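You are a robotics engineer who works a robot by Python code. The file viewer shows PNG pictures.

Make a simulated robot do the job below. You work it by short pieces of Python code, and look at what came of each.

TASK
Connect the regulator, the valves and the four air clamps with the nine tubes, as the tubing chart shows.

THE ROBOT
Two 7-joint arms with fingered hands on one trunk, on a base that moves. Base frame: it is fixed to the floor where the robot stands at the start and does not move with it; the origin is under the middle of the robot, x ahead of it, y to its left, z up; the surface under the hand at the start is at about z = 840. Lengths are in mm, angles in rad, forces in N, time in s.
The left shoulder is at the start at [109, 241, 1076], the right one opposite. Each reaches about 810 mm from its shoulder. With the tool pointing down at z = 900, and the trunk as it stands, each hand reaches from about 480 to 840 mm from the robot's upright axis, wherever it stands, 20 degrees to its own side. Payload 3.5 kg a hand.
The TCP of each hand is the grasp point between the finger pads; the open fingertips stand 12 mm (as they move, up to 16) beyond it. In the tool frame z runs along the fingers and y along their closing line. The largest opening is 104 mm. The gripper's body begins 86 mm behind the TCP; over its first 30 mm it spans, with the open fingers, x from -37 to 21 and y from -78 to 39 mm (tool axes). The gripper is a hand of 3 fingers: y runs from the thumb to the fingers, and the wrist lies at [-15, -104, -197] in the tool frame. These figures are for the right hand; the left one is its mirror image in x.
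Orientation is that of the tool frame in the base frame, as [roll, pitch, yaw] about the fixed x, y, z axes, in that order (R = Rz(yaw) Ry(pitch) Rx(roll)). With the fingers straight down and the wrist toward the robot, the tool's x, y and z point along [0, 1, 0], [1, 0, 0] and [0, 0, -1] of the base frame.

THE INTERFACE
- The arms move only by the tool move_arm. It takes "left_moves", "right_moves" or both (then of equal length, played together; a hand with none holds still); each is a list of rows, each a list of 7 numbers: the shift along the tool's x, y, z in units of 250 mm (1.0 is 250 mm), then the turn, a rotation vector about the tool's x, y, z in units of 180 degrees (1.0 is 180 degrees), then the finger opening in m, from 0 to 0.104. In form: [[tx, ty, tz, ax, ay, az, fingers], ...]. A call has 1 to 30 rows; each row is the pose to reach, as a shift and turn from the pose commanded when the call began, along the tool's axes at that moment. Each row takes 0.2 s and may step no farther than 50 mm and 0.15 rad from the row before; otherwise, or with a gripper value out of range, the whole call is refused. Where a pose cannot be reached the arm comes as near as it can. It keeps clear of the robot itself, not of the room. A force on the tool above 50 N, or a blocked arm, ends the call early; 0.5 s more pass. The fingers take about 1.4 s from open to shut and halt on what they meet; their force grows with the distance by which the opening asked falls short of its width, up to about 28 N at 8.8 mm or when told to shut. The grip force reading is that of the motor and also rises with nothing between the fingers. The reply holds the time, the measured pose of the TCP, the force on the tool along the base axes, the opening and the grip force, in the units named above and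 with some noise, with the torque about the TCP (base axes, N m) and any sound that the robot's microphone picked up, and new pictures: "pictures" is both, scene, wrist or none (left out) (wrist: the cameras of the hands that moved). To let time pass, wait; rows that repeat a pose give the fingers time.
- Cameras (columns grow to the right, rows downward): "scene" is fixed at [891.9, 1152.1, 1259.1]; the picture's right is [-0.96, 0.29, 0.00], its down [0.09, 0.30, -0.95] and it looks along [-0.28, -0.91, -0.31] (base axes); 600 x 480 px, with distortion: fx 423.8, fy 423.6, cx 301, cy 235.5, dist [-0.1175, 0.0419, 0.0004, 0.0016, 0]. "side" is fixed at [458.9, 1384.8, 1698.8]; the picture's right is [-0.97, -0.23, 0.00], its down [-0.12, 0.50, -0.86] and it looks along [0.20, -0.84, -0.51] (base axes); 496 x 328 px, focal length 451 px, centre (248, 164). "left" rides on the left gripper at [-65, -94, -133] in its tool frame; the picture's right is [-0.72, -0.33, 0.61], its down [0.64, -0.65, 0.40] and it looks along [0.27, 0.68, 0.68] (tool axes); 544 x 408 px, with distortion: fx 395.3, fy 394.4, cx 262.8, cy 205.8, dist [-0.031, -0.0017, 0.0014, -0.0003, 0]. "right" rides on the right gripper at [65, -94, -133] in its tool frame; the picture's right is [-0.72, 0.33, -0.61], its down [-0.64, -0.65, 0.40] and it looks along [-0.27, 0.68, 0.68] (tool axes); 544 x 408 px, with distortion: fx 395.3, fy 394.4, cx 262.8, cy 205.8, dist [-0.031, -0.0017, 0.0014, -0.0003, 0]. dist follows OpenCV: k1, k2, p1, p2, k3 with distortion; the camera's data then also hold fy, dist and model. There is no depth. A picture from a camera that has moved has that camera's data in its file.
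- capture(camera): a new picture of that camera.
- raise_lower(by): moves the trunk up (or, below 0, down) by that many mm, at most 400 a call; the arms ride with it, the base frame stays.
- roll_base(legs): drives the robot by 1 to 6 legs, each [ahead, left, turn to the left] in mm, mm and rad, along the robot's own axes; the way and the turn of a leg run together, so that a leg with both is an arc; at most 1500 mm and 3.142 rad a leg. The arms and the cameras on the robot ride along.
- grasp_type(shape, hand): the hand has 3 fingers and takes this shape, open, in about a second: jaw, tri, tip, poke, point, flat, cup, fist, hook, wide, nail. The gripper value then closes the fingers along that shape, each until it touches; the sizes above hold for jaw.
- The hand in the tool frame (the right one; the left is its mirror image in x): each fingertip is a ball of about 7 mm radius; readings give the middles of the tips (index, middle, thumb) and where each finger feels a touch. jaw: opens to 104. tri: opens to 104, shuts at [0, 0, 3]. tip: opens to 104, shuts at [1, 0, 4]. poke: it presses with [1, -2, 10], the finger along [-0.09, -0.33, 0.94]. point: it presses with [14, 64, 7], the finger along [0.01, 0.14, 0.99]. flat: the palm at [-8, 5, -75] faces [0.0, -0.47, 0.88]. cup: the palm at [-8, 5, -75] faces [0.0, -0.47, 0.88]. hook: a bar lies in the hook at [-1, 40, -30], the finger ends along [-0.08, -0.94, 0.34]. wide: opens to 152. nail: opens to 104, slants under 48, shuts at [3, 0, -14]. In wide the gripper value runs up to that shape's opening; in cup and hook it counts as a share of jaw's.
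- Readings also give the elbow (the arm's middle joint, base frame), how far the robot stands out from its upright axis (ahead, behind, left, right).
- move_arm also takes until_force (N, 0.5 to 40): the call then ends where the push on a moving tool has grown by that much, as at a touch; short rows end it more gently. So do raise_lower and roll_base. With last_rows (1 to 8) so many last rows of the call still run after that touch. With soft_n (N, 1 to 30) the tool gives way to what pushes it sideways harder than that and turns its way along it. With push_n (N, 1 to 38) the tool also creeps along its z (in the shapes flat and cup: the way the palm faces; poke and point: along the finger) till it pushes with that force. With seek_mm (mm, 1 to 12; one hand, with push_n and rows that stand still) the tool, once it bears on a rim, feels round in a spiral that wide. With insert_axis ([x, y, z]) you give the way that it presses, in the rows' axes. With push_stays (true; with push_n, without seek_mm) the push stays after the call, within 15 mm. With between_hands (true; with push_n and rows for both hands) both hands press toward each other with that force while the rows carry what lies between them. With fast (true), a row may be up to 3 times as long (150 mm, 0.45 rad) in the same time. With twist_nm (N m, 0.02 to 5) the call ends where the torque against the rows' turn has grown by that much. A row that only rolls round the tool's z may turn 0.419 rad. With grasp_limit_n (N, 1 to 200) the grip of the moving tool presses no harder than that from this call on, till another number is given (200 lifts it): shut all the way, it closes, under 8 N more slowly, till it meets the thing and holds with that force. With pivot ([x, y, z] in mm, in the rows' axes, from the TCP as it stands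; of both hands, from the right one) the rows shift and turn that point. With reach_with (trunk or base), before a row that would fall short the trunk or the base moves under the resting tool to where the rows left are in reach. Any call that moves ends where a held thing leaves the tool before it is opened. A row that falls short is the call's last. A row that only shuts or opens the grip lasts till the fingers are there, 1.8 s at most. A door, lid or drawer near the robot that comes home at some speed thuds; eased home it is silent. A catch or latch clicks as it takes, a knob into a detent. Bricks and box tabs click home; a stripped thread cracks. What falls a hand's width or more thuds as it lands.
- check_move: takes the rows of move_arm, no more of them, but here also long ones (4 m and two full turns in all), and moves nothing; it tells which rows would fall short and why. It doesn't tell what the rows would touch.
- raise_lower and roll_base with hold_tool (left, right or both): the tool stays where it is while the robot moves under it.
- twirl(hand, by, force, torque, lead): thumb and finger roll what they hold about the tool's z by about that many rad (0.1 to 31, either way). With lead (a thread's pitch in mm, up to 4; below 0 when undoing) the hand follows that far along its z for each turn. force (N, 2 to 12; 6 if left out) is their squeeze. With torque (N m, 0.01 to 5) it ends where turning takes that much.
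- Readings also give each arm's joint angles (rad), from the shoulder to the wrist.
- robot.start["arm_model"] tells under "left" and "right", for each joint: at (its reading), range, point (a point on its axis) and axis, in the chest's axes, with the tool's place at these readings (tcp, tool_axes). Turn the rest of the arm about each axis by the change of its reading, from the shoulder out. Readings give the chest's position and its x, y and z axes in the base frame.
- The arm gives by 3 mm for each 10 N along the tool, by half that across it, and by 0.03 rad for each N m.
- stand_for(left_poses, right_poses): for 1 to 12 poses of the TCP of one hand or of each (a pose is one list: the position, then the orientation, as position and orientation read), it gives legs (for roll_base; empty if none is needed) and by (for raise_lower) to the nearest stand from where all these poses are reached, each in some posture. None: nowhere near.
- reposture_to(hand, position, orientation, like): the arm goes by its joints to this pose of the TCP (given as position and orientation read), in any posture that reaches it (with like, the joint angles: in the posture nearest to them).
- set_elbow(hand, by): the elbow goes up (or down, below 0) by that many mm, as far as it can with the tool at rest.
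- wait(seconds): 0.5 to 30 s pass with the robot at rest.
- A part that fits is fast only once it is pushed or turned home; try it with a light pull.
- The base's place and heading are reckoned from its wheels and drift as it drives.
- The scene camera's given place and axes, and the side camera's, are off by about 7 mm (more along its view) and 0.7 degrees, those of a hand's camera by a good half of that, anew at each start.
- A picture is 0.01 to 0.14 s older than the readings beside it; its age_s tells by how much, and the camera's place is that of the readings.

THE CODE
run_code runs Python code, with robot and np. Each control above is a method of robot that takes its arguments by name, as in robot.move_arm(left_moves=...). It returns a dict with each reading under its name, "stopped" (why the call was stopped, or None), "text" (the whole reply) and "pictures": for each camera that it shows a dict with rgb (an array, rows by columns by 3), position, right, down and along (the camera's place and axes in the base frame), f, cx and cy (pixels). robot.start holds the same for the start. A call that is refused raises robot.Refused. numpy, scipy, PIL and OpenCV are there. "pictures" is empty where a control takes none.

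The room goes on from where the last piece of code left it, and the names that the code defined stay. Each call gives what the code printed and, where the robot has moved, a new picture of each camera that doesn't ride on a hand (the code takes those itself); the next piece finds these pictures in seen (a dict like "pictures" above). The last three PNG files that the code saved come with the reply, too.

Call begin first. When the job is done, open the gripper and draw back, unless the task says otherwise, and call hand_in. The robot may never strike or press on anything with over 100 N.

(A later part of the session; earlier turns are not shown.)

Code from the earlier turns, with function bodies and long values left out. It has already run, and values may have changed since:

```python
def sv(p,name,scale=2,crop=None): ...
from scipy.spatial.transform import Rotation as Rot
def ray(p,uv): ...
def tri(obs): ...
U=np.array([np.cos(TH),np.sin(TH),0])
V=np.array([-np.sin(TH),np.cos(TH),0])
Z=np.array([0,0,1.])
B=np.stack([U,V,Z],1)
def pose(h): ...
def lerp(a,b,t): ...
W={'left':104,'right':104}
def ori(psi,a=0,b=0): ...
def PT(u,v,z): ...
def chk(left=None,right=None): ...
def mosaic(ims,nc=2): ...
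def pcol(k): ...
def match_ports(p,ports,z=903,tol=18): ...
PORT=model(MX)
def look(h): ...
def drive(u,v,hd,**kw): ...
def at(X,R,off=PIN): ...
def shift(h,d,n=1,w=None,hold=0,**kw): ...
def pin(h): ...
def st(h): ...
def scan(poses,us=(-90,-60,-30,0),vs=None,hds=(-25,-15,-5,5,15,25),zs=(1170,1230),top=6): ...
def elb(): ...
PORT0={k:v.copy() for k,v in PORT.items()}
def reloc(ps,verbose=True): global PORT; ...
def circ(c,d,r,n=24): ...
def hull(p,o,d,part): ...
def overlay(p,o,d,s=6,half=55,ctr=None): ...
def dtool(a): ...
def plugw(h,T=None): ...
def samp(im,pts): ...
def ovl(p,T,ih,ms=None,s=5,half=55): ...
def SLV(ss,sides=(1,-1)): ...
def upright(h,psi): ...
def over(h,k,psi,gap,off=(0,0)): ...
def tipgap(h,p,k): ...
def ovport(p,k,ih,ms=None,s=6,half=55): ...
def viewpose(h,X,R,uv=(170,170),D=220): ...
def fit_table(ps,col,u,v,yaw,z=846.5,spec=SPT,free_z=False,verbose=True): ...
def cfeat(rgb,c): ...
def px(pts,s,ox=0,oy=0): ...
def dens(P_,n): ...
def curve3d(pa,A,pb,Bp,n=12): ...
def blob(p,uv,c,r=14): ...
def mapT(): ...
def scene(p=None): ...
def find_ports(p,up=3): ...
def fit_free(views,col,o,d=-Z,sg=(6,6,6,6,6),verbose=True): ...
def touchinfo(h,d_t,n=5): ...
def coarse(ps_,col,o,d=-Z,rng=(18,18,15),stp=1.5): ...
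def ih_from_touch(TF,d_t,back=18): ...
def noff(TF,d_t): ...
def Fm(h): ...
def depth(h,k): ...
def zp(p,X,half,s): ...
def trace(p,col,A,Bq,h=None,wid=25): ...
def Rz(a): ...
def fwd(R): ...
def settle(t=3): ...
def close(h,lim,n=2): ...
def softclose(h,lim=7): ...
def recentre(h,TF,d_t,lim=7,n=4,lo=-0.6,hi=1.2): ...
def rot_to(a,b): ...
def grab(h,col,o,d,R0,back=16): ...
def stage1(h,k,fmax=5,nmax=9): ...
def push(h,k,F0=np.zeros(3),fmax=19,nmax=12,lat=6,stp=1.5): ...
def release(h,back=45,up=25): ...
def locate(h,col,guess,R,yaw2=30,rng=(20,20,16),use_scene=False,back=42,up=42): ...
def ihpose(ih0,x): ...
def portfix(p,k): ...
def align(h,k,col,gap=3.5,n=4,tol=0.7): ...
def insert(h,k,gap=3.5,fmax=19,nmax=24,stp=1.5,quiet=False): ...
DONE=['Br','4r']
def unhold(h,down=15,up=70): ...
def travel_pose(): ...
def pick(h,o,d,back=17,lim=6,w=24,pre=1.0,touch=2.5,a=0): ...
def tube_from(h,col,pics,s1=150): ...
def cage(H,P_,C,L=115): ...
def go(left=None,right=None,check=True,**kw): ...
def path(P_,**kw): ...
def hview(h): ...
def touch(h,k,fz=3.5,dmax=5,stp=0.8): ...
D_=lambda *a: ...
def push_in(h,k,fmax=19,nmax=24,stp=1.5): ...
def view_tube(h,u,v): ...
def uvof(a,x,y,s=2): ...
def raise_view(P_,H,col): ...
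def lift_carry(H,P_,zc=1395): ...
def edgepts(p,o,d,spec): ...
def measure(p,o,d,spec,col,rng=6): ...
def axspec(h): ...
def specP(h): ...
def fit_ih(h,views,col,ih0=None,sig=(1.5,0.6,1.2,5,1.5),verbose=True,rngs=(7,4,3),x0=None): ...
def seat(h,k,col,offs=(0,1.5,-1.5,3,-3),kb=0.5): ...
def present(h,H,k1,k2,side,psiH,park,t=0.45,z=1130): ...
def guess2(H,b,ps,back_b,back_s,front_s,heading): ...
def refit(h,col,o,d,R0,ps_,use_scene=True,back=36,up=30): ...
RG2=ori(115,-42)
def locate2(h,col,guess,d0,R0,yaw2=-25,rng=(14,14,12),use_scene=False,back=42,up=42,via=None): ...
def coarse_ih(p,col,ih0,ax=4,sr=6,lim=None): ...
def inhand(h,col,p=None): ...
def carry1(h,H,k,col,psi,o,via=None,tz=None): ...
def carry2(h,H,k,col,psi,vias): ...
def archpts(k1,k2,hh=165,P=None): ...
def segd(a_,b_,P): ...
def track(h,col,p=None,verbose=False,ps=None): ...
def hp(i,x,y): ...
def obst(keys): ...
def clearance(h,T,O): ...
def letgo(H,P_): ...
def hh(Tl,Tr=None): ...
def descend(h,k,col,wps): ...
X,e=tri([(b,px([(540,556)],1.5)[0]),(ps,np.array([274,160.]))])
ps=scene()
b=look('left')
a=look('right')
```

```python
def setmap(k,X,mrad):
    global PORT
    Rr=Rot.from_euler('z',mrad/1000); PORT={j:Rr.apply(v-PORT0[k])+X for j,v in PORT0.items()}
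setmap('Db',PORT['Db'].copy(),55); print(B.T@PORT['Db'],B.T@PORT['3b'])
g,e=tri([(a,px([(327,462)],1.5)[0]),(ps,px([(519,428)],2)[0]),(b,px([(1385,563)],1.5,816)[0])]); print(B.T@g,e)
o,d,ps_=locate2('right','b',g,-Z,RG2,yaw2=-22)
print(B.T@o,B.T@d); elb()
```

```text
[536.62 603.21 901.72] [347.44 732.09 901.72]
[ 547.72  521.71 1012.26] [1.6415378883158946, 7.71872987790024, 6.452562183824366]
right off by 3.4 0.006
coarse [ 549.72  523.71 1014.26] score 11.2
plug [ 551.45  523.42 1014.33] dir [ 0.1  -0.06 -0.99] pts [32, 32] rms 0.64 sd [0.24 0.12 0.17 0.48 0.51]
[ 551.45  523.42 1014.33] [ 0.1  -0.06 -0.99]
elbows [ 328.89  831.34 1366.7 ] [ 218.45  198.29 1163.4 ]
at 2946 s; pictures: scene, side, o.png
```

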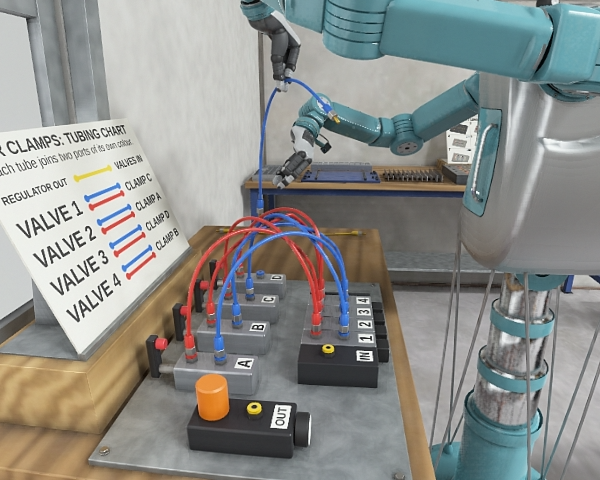

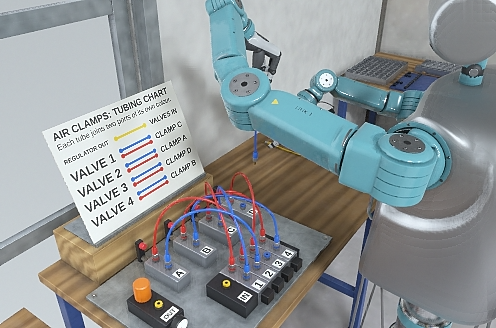

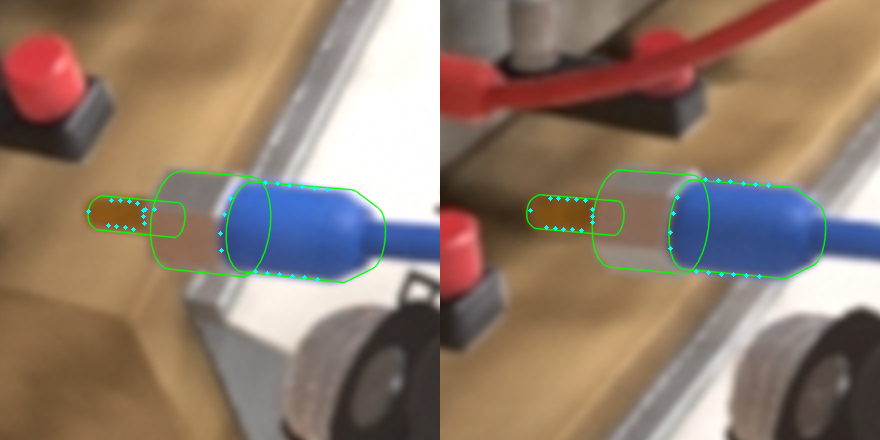

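```python
o,d,ps_=refit('right','b',o,d,RG2,ps_,use_scene=False)
im=grab('right','b',o,d,RG2); st('right'); st('left'); elb()
if im is not None: sv(im,'h.png',1)
O=obst(['Dr','Cb','Cr'])
for psi in (95,105,115,125):
    print(psi,clearance('right',over('right','Db',psi,-20),O), chk(right=over('right','Db',psi,-24)).split('\n')[0][:130])
```

```text
plug [ 550.92  523.23 1014.71] dir [ 0.11 -0.05 -0.99] pts [32, 32, 33] rms 0.7 sd [0.25 0.12 0.16 0.38 0.39]
touch [[-0.2, 7.0, 5.2], [0.2, -6.4, 4.0]] tips [[1.9, 12.2, 3.9], [0.2, -10.6, 2.7]] | n of touch [-1.24 -0.13] n of tips [1.14 0.68] gap 22.8 g 6.8
 offset -1.56
touch [[0.8, 5.8, 5.1], [0.0, -7.2, 4.0]] tips [[1.2, 11.1, 4.4], [-0.1, -13.3, 3.3]] | n of touch [-0.48 -0.3 ] n of tips [0.29 0.06] gap 24.4 g 7.1
 offset -0.64
touch [[0.9, 7.2, 4.0], [-0.3, -7.0, 2.9]] tips [[1.6, 11.6, 3.6], [0.6, -11.9, 2.4]] | n of touch [0.33 0.21] n of tips [1.12 1.18] gap 23.5 g 6.8
 offset -0.47
 in hand score 25.0 [1.49 0.16 0.67] yaw -2.1 d [ 0.68 -0.04  0.73]
right pin [ 550.77  525.79 1030.43] F [ 0.01 -0.54 -0.3 ] w 5.9 g 10.7 tips [[1.0, 10.9, 4.4], [0.5, -11.5, 2.9]] touch [[0.7, 7.1, 3.7], None, [0.7, -6.6, 4.0]]
left pin [ 484.86  575.3  1282.31] F [-0.23  0.55 -0.8 ] w 0.0 g 7.2 tips [[-3.0, 3.1, 3.8], [0.5, -6.5, 3.2]] touch None
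elbows [ 328.89  831.34 1366.7 ] [ 231.52  237.8  1148.1 ]
95 (33, 'idx', 'Dr') every row is in reach
105 (32, 'thumb', 'Dr') every row is in reach
115 (30, 'thumb', 'Dr') every row is in reach
125 (27, 'thumb', 'Dr') every row is in reach
at 2982 s; pictures: scene, side, o.png, h.png
```

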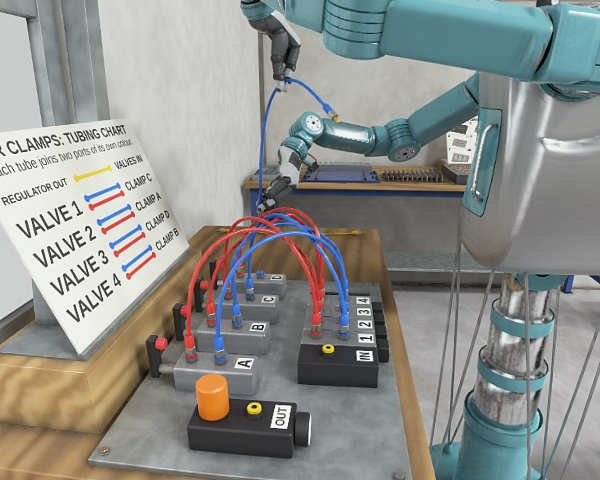

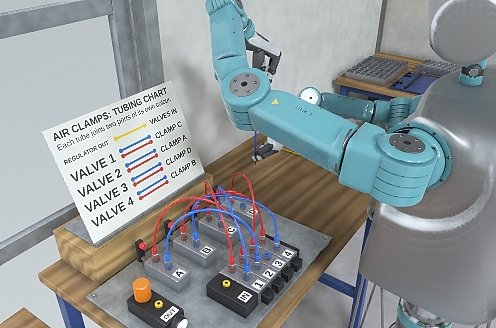

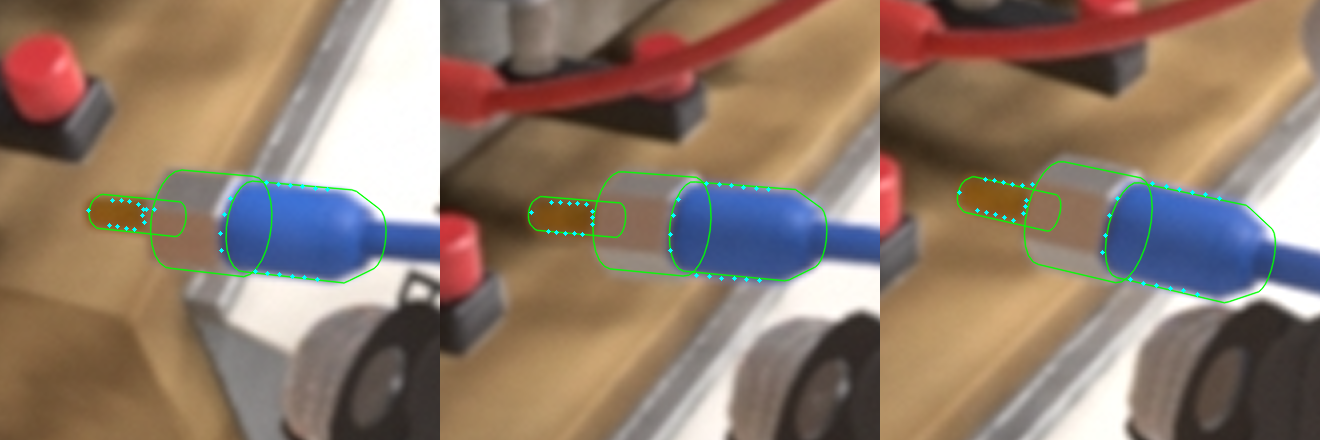

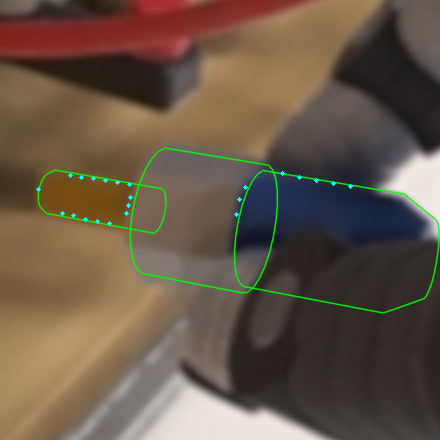

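```python
im2=carry1('right','left','Db','b',115,o,via=[(45,(0,-30))])
sv(im2,'o.png',1); sv(scene(),'s.png',2)
```

```text
left off by 3.8 0.005
piv 0.2 [25]
piv -0.3 [26]
right pin [536.94 602.67 941.33] F [-0.34  0.29  0.1 ] w 5.8 g 10.2 tips [[1.0, 10.9, 4.4], [-0.3, -12.5, 2.9]] touch [[1.1, 6.1, 4.1], None, [0.3, -7.0, 3.8]]
left pin [ 468.25  654.58 1174.7 ] F [-0.1  0.5 -0.5] w 0.0 g 7.3 tips [[-3.0, 3.1, 3.8], [0.5, -6.5, 3.2]] touch None
elbows [ 314.14  923.41 1289.7 ] [ 226.85  310.23 1120.  ]
every row is in reach
at 2993 s; pictures: scene, side, o.png, s.png
```

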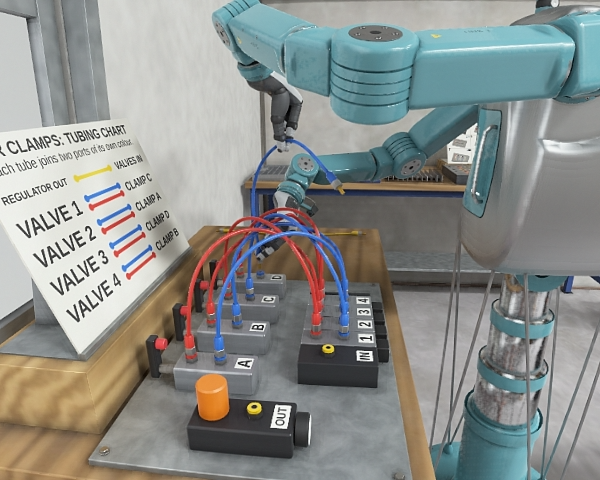

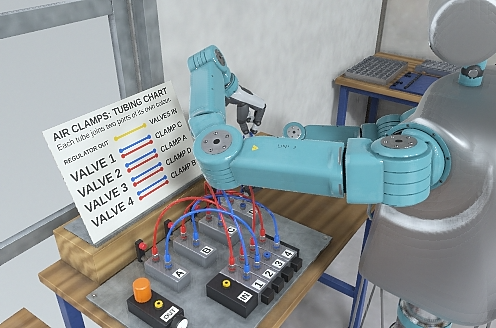

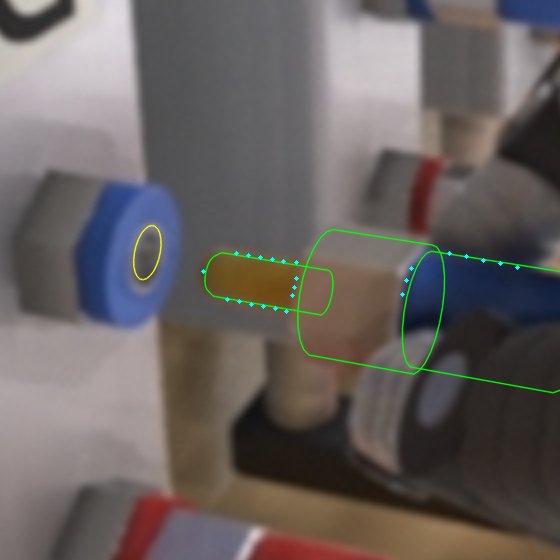

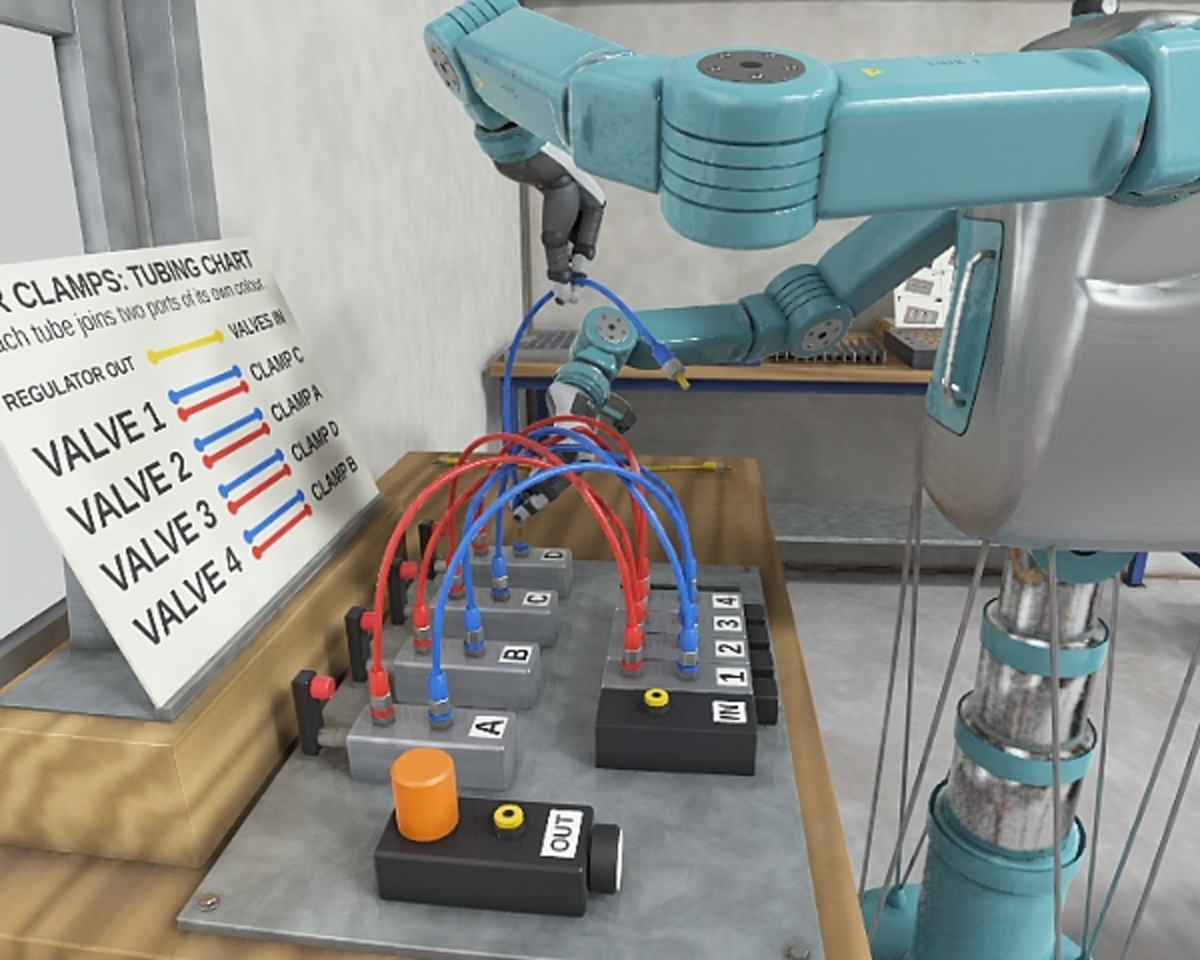

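```python
shift('left',-Z*3,n=1)
why=seat('right','Db','b'); st('right'); st('left')
```

```text
align err [ 0.15 -0.53 -4.56] dl [ 0.66 -0.33  0.07] ['Db'] axis [-0.02  0.  ] piv 1.3 [26]
Traceback (most recent call last):
  File "code132", line 3, in seat
    p,e=align(h,k,col,gap=3.5)
        ~~~~~^^^^^^^^^^^^^^^^^
  File "code90", line 21, in align
    dl,ks=portfix(p,k)
          ~~~~~~~^^^^^
  File "code90", line 10, in portfix
    m=match_ports(p,{kk:v for kk,v in PORT.items() if kk not in DONE},ZP,tol=5)
  File "code9", line 46, in match_ports
    k=min((k for k in ports if pcol(k)==c),key=lambda k:np.linalg.norm((ports[k]-X)[:2]))
ValueError: min() iterable argument is empty
at 3001 s; pictures: scene, side
```

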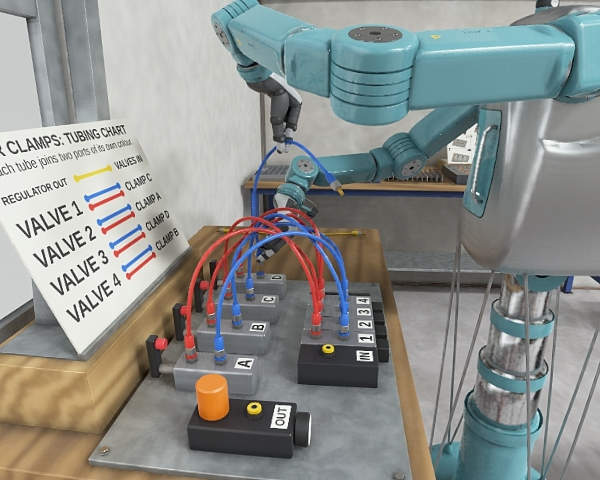

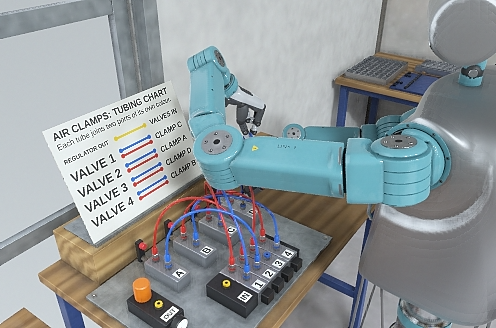

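```python
_mp=match_ports
def match_ports(p,ports,z,**kw):
    ports=dict(ports)
    for dummy in ('9r','9b','OUT'):
        if not any(pcol(k)==pcol(dummy) for k in ports): ports[dummy]=PT(5000,5000,0)
    return _mp(p,ports,z,**kw)
setmap('Db',PORT['Db']+D_(0.5,-0.3,0),55)
why=seat('right','Db','b'); st('right'); st('left')
```

```text
 align err [-0.5  -1.56 -0.24] dl [0. 0. 0.] [] axis [-0.01  0.03] piv -0.2 [25]
 align err [-0.45  0.03  0.48] dl [0. 0. 0.] [] axis [-0.01  0.02] piv -0.1 [26]
 tip y -0.0 toward camera 0.0 hv [0.49 0.87]
>> heard: snap
c2.5 d0.4 F(0.6,-0.2,-0.2) | c4.0 d0.4 F(0.2,-0.3,-0.1) | c5.5 d1.7 F(0.4,0.2,0.0) | c7.0 d3.5 F(0.2,0.2,2.3) | c8.5 d3.0 F(-0.2,-0.3,3.3) | c10.0 d4.1 F(0.1,0.6,3.9) | c11.5 d7.7 F(-0.1,1.0,2.9) | c13.0 d7.0 F(0.1,-0.4,3.7) | c14.5 d8.5 F(0.5,-0.4,5.7) | c16.0 d9.1 F(-0.6,0.3,7.3) | c17.5 d9.8 F(-0.7,0.3,8.2) | c19.0 d10.3 F(-1.3,0.1,10.4) | c20.5 d11.4 F(-0.4,0.5,11.4) | c22.0 d13.1 F(-0.8,-0.6,8.8) | c23.5 d15.2 F(0.4,0.3,9.0)
-> snap end [-0.46  0.19] lat [-0.87  0.19]
right pin [536.25 601.29 917.86] F [ 0.71 -0.14  8.6 ] w 5.6 g 10.4 tips [[1.0, 10.9, 4.4], [0.3, -12.2, 3.3]] touch [[1.3, 7.8, 3.8], None, [0.0, -6.6, 4.3]]
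left pin [ 468.81  654.27 1172.8 ] F [ 0.08 -0.18 -0.5 ] w 0.0 g 6.9 tips [[-3.0, 3.1, 3.8], [0.5, -6.5, 3.2]] touch None
at 3018 s; pictures: scene, side, o.png
```

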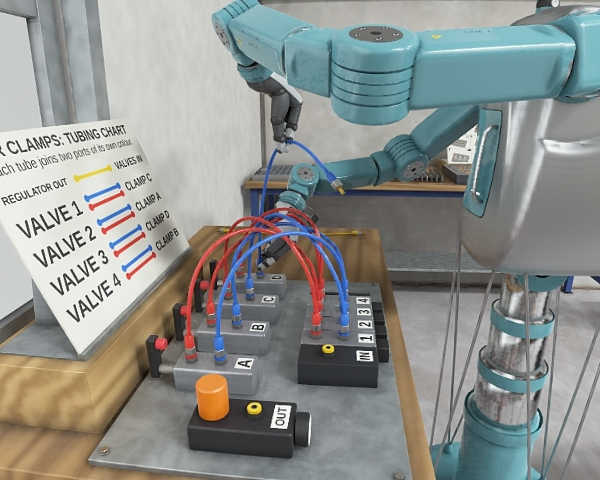

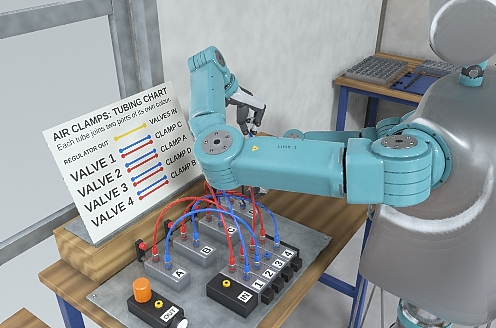

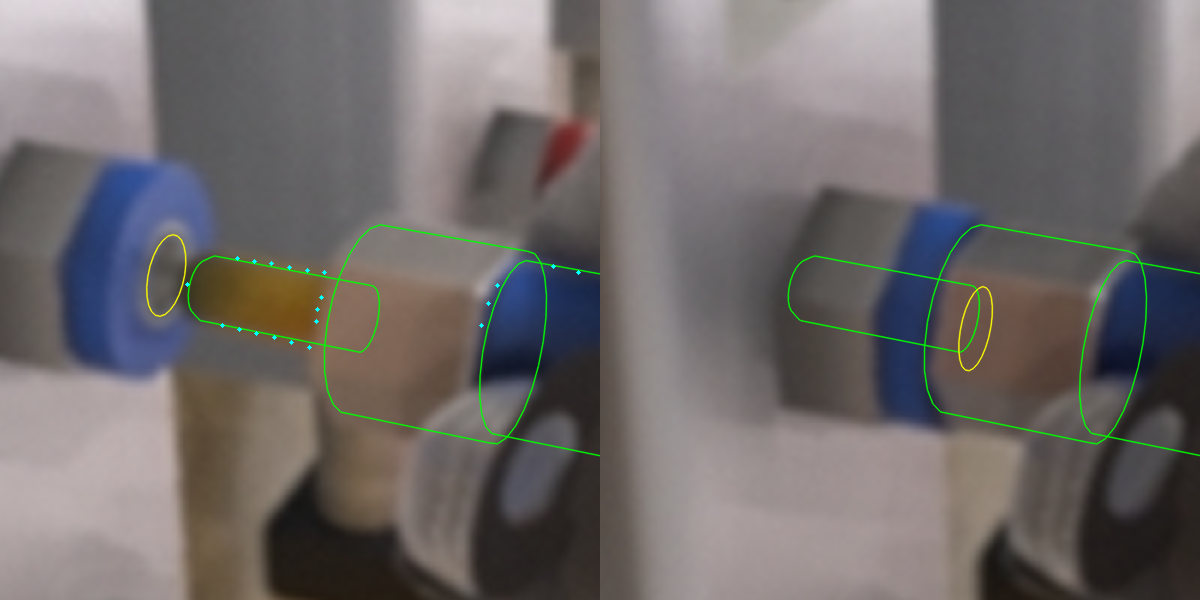

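```python
shift('left',-Z*12,n=3); release('right',60,35); DONE.append('Db'); st('right')
W['right']=30
go(right=at(PT(440,510,1000),ori(110,-42)),step=12,until_force=3)
park=at(PT(350,555,1050),ori(95,-42))
go(right=park,step=12,until_force=3)
A_,B_=PORT['Db'],PORT['3b']; dl=(B_-A_)/np.linalg.norm(B_-A_); n=np.cross(Z,dl); n*=np.sign(n@V)
X=A_+(B_-A_)*0.44-n*22; X[2]=1152
print(B.T@X, chk(left=at(X,ori(-108,3))).split('\n')[0])
go(left=at(X,ori(-108,3)),step=6,astep=0.05,until_force=2.5)
st('left'); elb(); settle(3)
ps=scene(); b=look('left'); a=look('right')
O=obst(['1b','1r','2r','4b','4r','3r','2b'])
for psi in (60,70,80,90,100,110):
    T=at(PORT['3b']+Z*12,ori(psi,-44)); print(psi,clearance('right',T,O),chk(right=T).split('\n')[0][:200])
sv(ps,'s.png',2); sv(mosaic([a,b]),'h.png',1.5)
```

```text
right pin [485.2  573.96 952.94] F [-0.74 -0.31 -0.7 ] w 26.1 g 0.0 tips [[-0.7, 19.3, 3.8], [-0.3, -21.5, 3.0]] touch None
[ 441.49  641.43 1152.  ] every row is in reach
left off by 3.3 0.004
left pin [ 439.69  642.01 1154.71] F [ 0.48 -0.12  1.  ] w 0.0 g 6.9 tips [[-3.0, 3.1, 3.8], [0.5, -6.5, 3.2]] touch None
elbows [ 301.68  940.43 1269.3 ] [ 130.04  221.74 1070.8 ]
60 (-5, 'idx', '2b') every row is in reach
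70 (1, 'idx', '2b') every row is in reach
80 (7, 'idx', '2b') every row is in reach
90 (12, 'idx', '2b') every row is in reach
100 (12, 'thumb', '4b') every row is in reach
110 (7, 'thumb', '4b') every row is in reach
at 3040 s; pictures: scene, side, s.png, h.png
```

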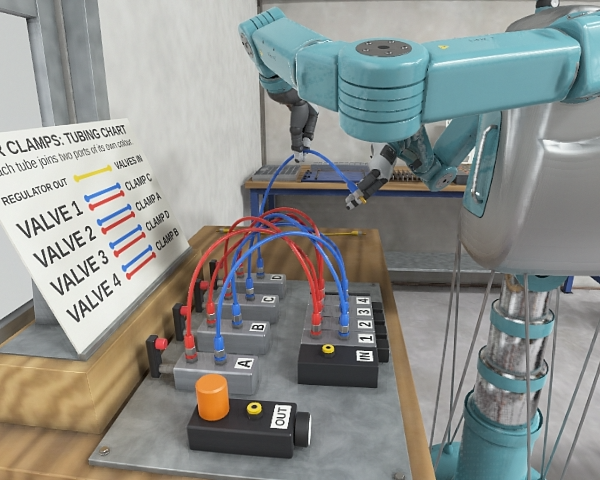

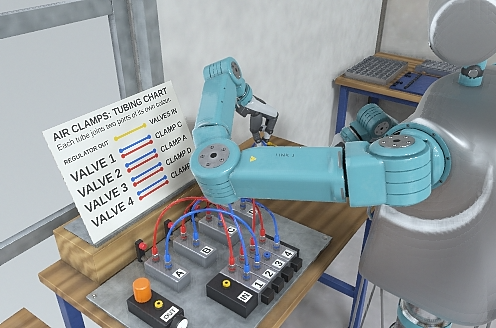

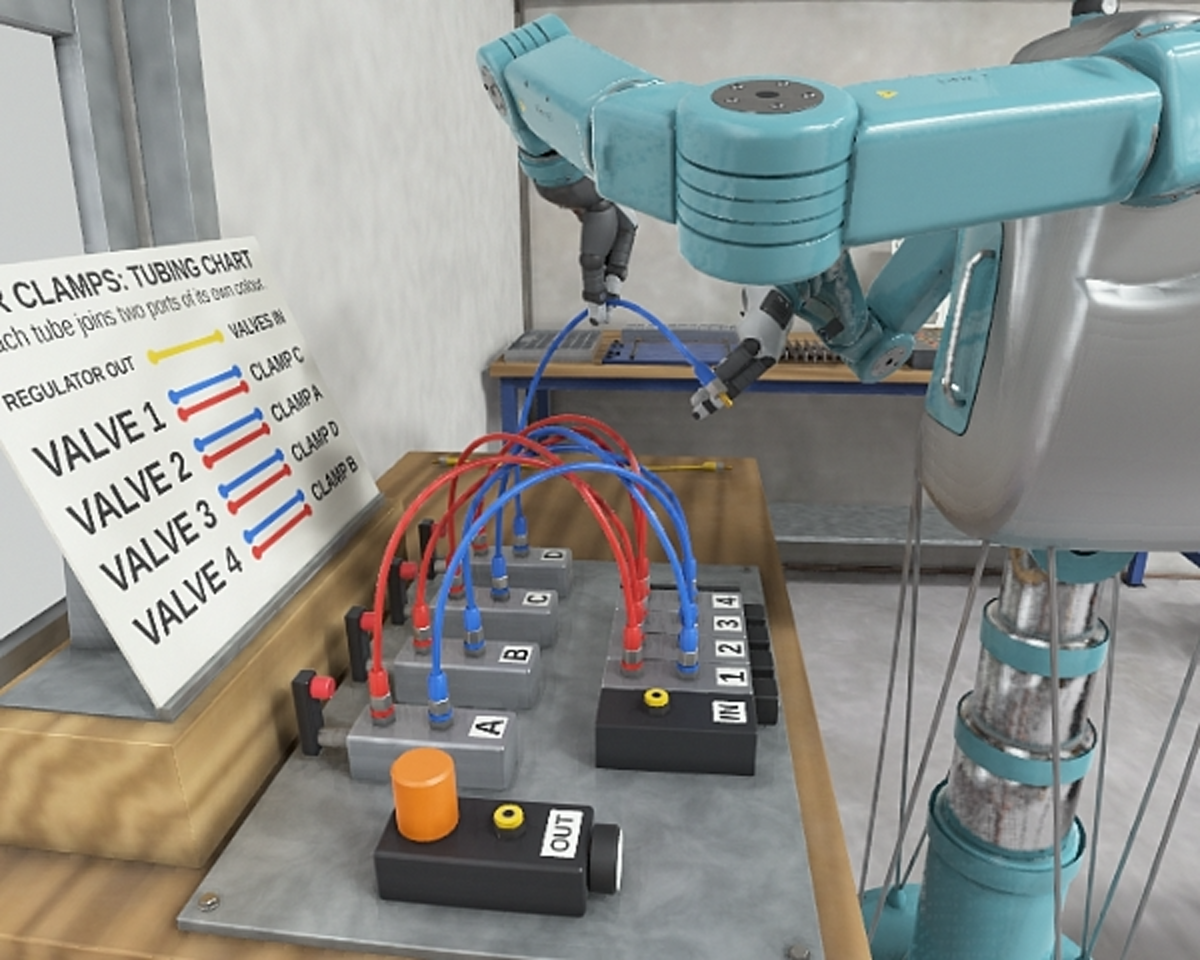

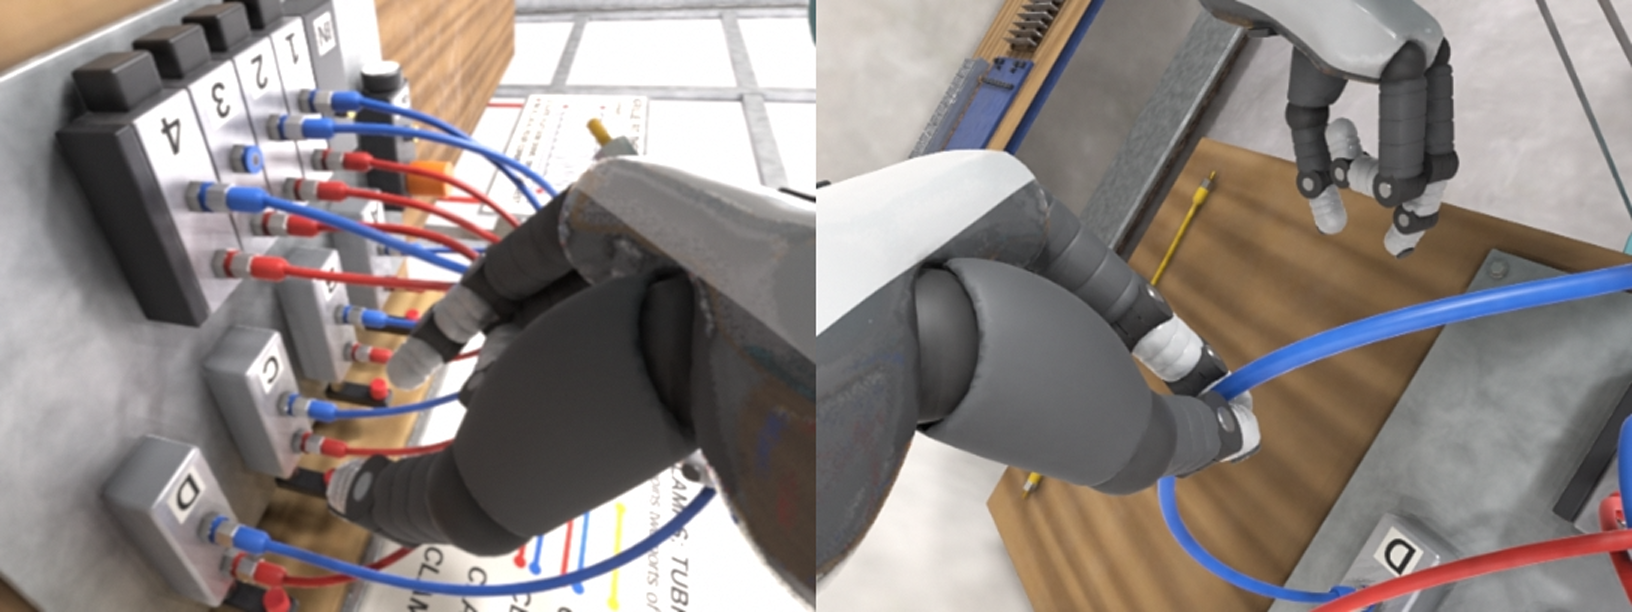

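```python
Xt,e=tri([(ps,px([(731,406)],2)[0]),(a,px([(591,121)],1.5)[0])]); print(B.T@Xt,e)
g,e=tri([(ps,px([(722,395)],2)[0]),(a,px([(606,143)],1.5)[0])]); print(B.T@g,e)
hv=(Xt-B@pin('left')); hv[2]=0; hv/=np.linalg.norm(hv); n=np.cross(Z,hv); print('heading',np.degrees(np.arctan2(hv@V,hv@U)))
oo,v=ray(ps,px([(699,366)],2)[0]); Xb=oo+v*((Xt-oo)@n)/(v@n); d0=(Xt-Xb)/np.linalg.norm(Xt-Xb); print(B.T@Xb,np.linalg.norm(Xt-Xb),B.T@d0)
g=Xt-14*d0; Rt=rot_to(-Z,d0)
for al in (42,46):
  for psi in (85,95,105):
    R0=ori(psi,-al); T=at(g-16*d0,Rt@R0); out=[hh(pose('left'),T)[0],clearance('right',T,O)[0],chk(right=T).split('\n')[0][:40]]
    for yw in (22,0):
        Ri=Rz(yw)@R0; X=g+Rt@(Z*58-fwd(Ri)*42-Ri[:,1]*18); T=at(X,Rt@Ri); out+=[hh(pose('left'),T)[0],chk(right=T).split('\n')[0][:40]]
    print(al,psi,out)
```

```text
[ 317.05  721.06 1090.27] [0.6163792488932894, 0.6163792488930012]
[ 324.82  714.95 1097.94] [0.3743590734981059, 0.3743590734983253]
heading 147.1427087561539
[ 345.24  702.85 1119.66] 44.60913676379737 [-0.63  0.41 -0.66]
42 85 [47, 73, 'every row is in reach', 57, 'every row is in reach', 57, 'every row is in reach']
42 95 [47, 71, 'every row is in reach', 57, 'every row is in reach', 58, 'every row is in reach']
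42 105 [46, 69, 'every row is in reach', 58, 'every row is in reach', 57, 'every row is in reach']
46 85 [57, 73, 'every row is in reach', 64, 'every row is in reach', 64, 'every row is in reach']
46 95 [56, 71, 'every row is in reach', 65, 'every row is in reach', 65, 'every row is in reach']
46 105 [55, 69, 'every row is in reach', 65, 'every row is in reach', 64, 'every row is in reach']
at 3040 s; pictures: scene, side
```

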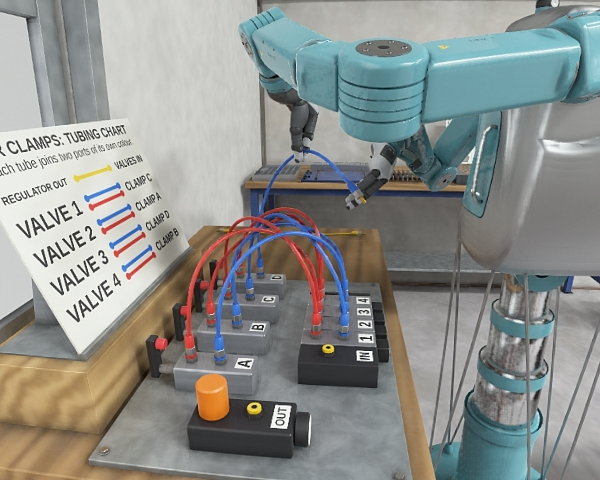

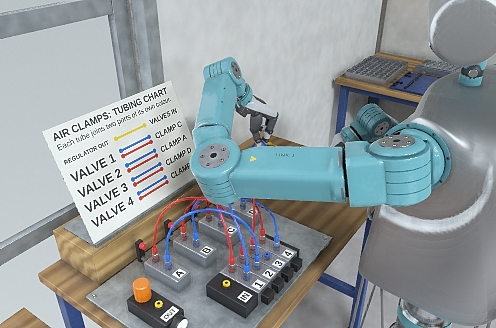

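```python
R0=ori(95,-42)
go(right=at(PT(325,580,1120),ori(100,-25)),step=10,astep=0.07,until_force=3)
o,d,ps_=locate2('right','b',g,d0,R0,yaw2=22,via=D_(-15,-30,5))
o,d,ps_=refit('right','b',o,d,R0,ps_,use_scene=False)
print(B.T@o,B.T@d); elb(); sv(scene(),'s.png',2)
```

```text
coarse [ 325.9   719.34 1095.49] score 13.1
plug [ 326.12  714.7  1099.53] dir [-0.64  0.44 -0.63] pts [32, 29] rms 0.55 sd [0.19 0.24 0.13 0.41 0.44]
plug [ 326.17  714.88 1099.41] dir [-0.64  0.43 -0.64] pts [32, 29, 31] rms 0.53 sd [0.16 0.19 0.11 0.32 0.33]
[ 326.17  714.88 1099.41] [-0.64  0.43 -0.64]
elbows [ 300.37  943.57 1269.4 ] [ 212.64  275.55 1111.  ]
at 3060 s; pictures: scene, side, o.png, s.png
```

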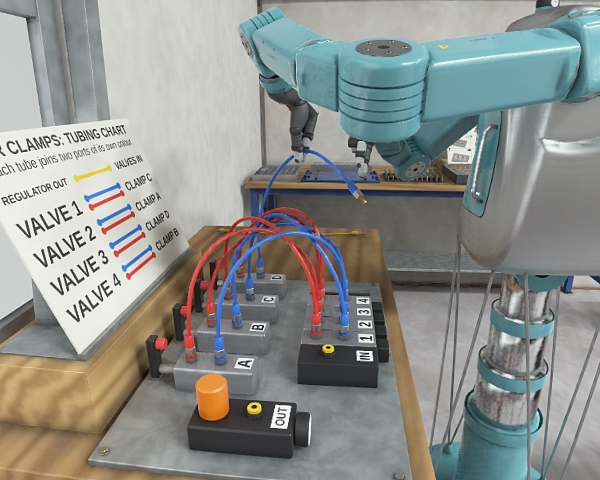

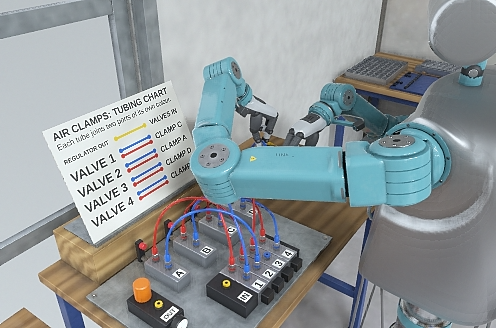

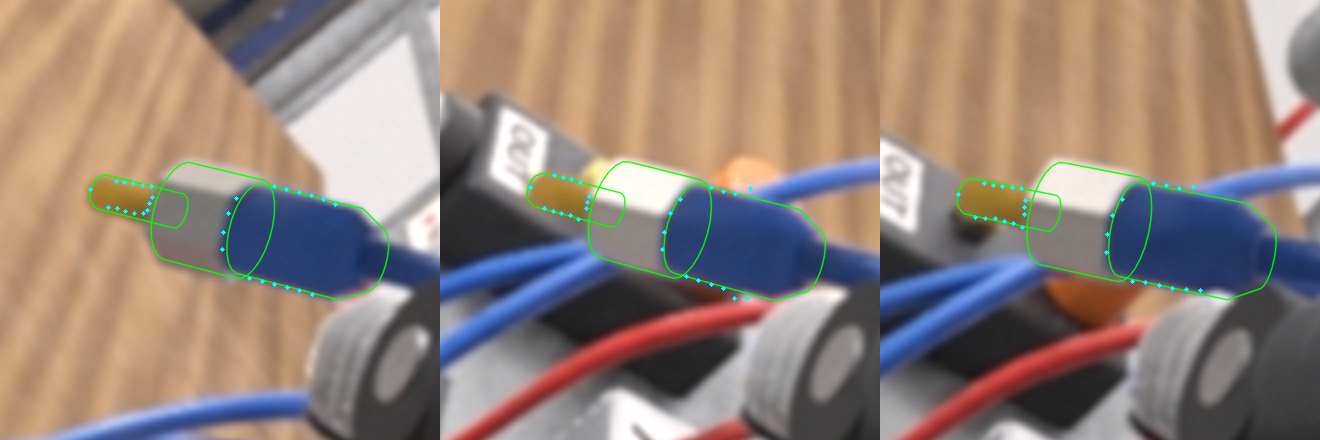

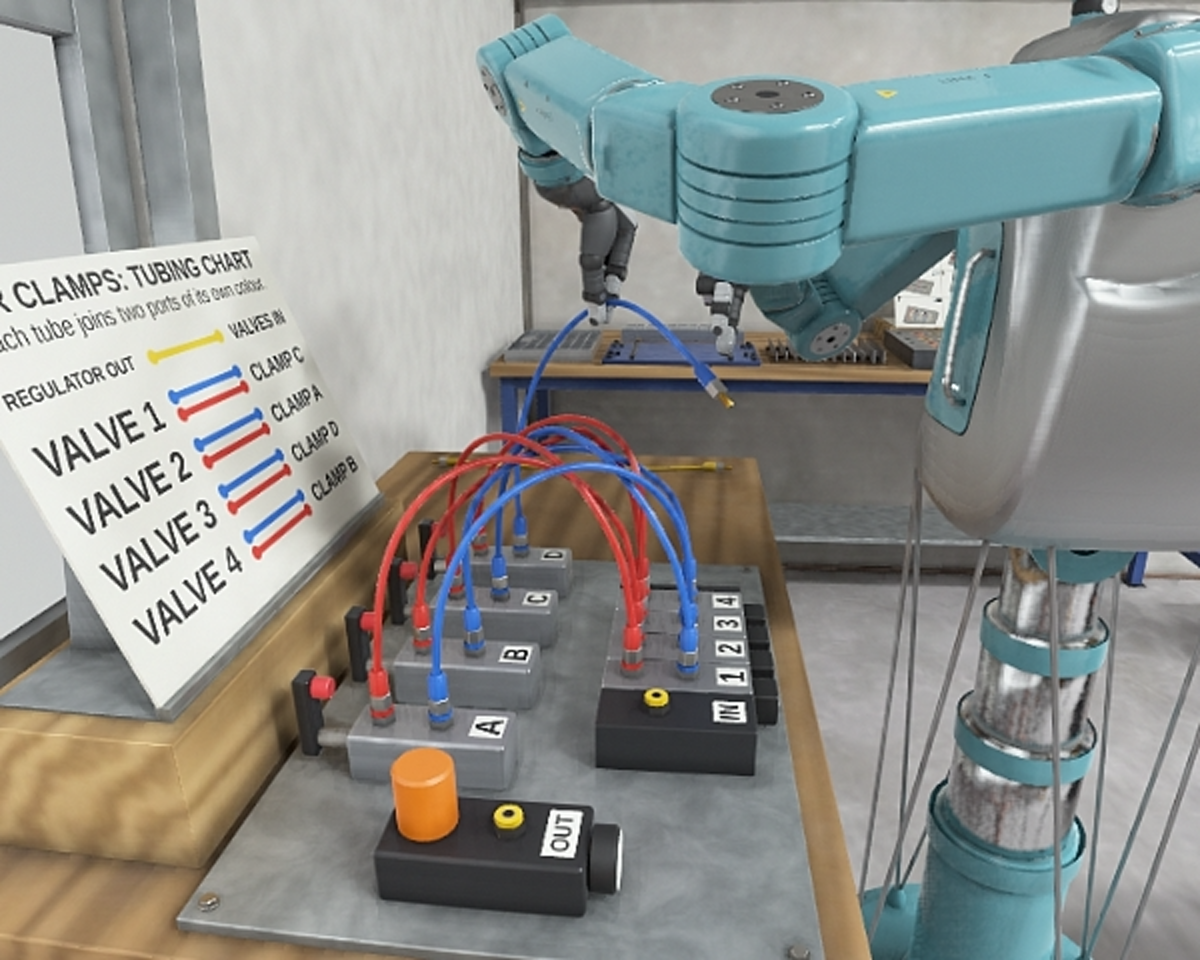

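```python
im=grab('right','b',o,d,R0); st('right'); st('left'); elb()
if im is not None: sv(im,'h.png',1)
T0=pose('right'); T1=over('right','3b',97,80,(-12,2))
Ts=[lerp(T0,T1,t) for t in np.linspace(0.1,1,10)]+[over('right','3b',97,40,(-8,1)),over('right','3b',97,9),over('right','3b',97,-24)]
print([clearance('right',T,O)[0] for T in Ts]); print(chk(right=Ts))
```

```text
touch [[1.6, 5.7, 3.3], [1.0, -7.0, 2.9]] tips [[0.6, 10.2, 4.1], [-0.3, -12.6, 3.7]] | n of touch [1.31 1.11] n of tips [ 0.05 -0.36] gap 22.8 g 7.1
 offset 1.71
touch [[1.8, 6.0, 4.0], [1.0, -7.0, 4.0]] tips [[0.5, 10.9, 5.3], [-0.8, -12.4, 4.6]] | n of touch [0.99 0.49] n of tips [-0.82 -1.33] gap 23.3 g 7.1
 offset 1.75
touch [[1.4, 6.2, 4.9], [1.6, -8.0, 3.7]] tips [[1.6, 10.2, 4.7], [0.4, -12.8, 3.2]] | n of touch [0.06 1.03] n of tips [0.4  0.53] gap 23.0 g 6.9
 offset 0.38
 in hand score 22.0 [-0.29 -0.48 -1.52] yaw -1.9 d [ 0.7  -0.03  0.72]
right pin [ 336.04  707.88 1108.44] F [ 0.38 -0.39  0.1 ] w 5.2 g 9.9 tips [[1.6, 10.2, 4.7], [2.1, -12.3, 2.2]] touch [[2.6, 6.2, 5.1], None, [2.2, -8.4, 2.9]]
left pin [ 439.86  641.87 1154.51] F [-0.07 -0.35  0.  ] w 0.0 g 7.2 tips [[-3.0, 3.1, 3.8], [0.5, -6.5, 3.2]] touch None
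elbows [ 300.37  943.57 1269.4 ] [ 221.95  294.34 1114.3 ]
[62, 54, 47, 40, 34, 29, 25, 23, 22, 23, 20, 19, 12]
every row is in reach
right fingertips at the last pose, as now bent (base frame): [[605.0, 553.0, 908.0], [566.0, 550.0, 960.0], [597.0, 531.0, 909.0]]
at 3093 s; pictures: scene, side, h.png
```

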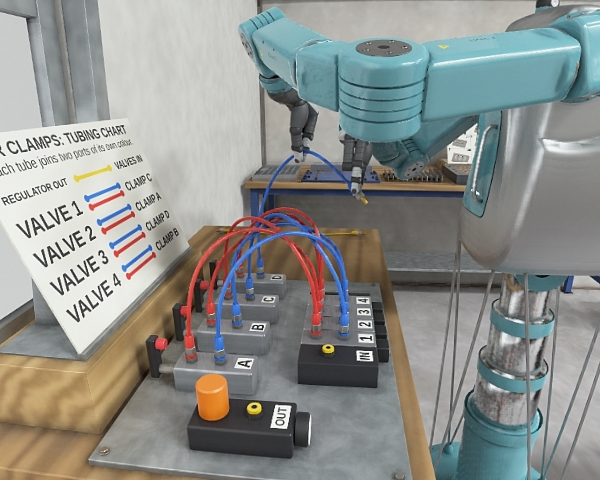

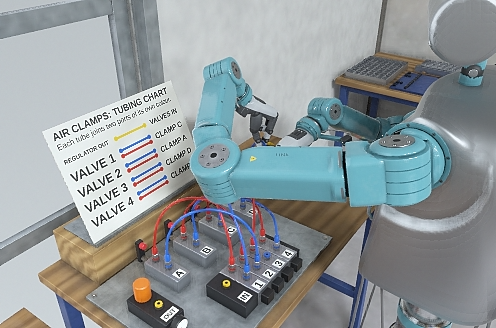

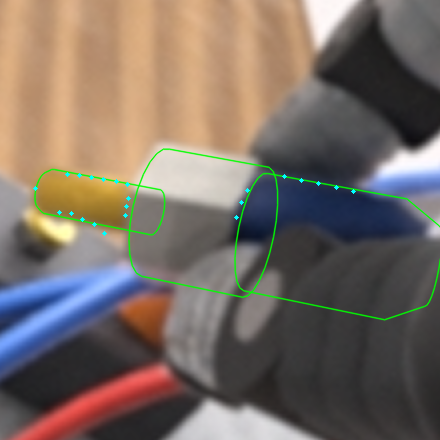

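```python
unhold('left',down=6,up=90); st('right')
descend('right','3b','b',[(97,80,(-12,2)),(97,40,(-8,1)),(96,10,(0,0))])
```

```text
left pin [ 440.04  640.87 1148.1 ] F [-0.14  0.59 -0.5 ] w 38.3 g 0.1 tips [[-0.8, 27.3, 4.2], [-0.2, -27.8, 2.9]] touch None
right pin [ 336.08  707.79 1108.34] F [ 0.02  0.22 -0.3 ] w 5.2 g 9.6 tips [[1.6, 10.2, 4.7], [2.1, -12.3, 2.2]] touch [[2.3, 6.4, 6.0], None, [1.9, -8.3, 2.2]]
piv 1.8 [23]
piv 3.9 [25]
piv 2.5 [25]
piv 1.3 [26]
right pin [349.14 731.94 943.78] F [-0.05 -0.13 -0.4 ] w 5.2 g 10.1 tips [[1.6, 10.2, 4.7], [1.5, -12.5, 2.6]] touch [[1.9, 5.6, 4.8], None, [2.0, -8.3, 2.8]]
elbows [ 311.89  927.02 1312.  ] [ 177.15  331.96 1071.  ]
at 3109 s; pictures: scene, side, o.png, h.png, s.png
```

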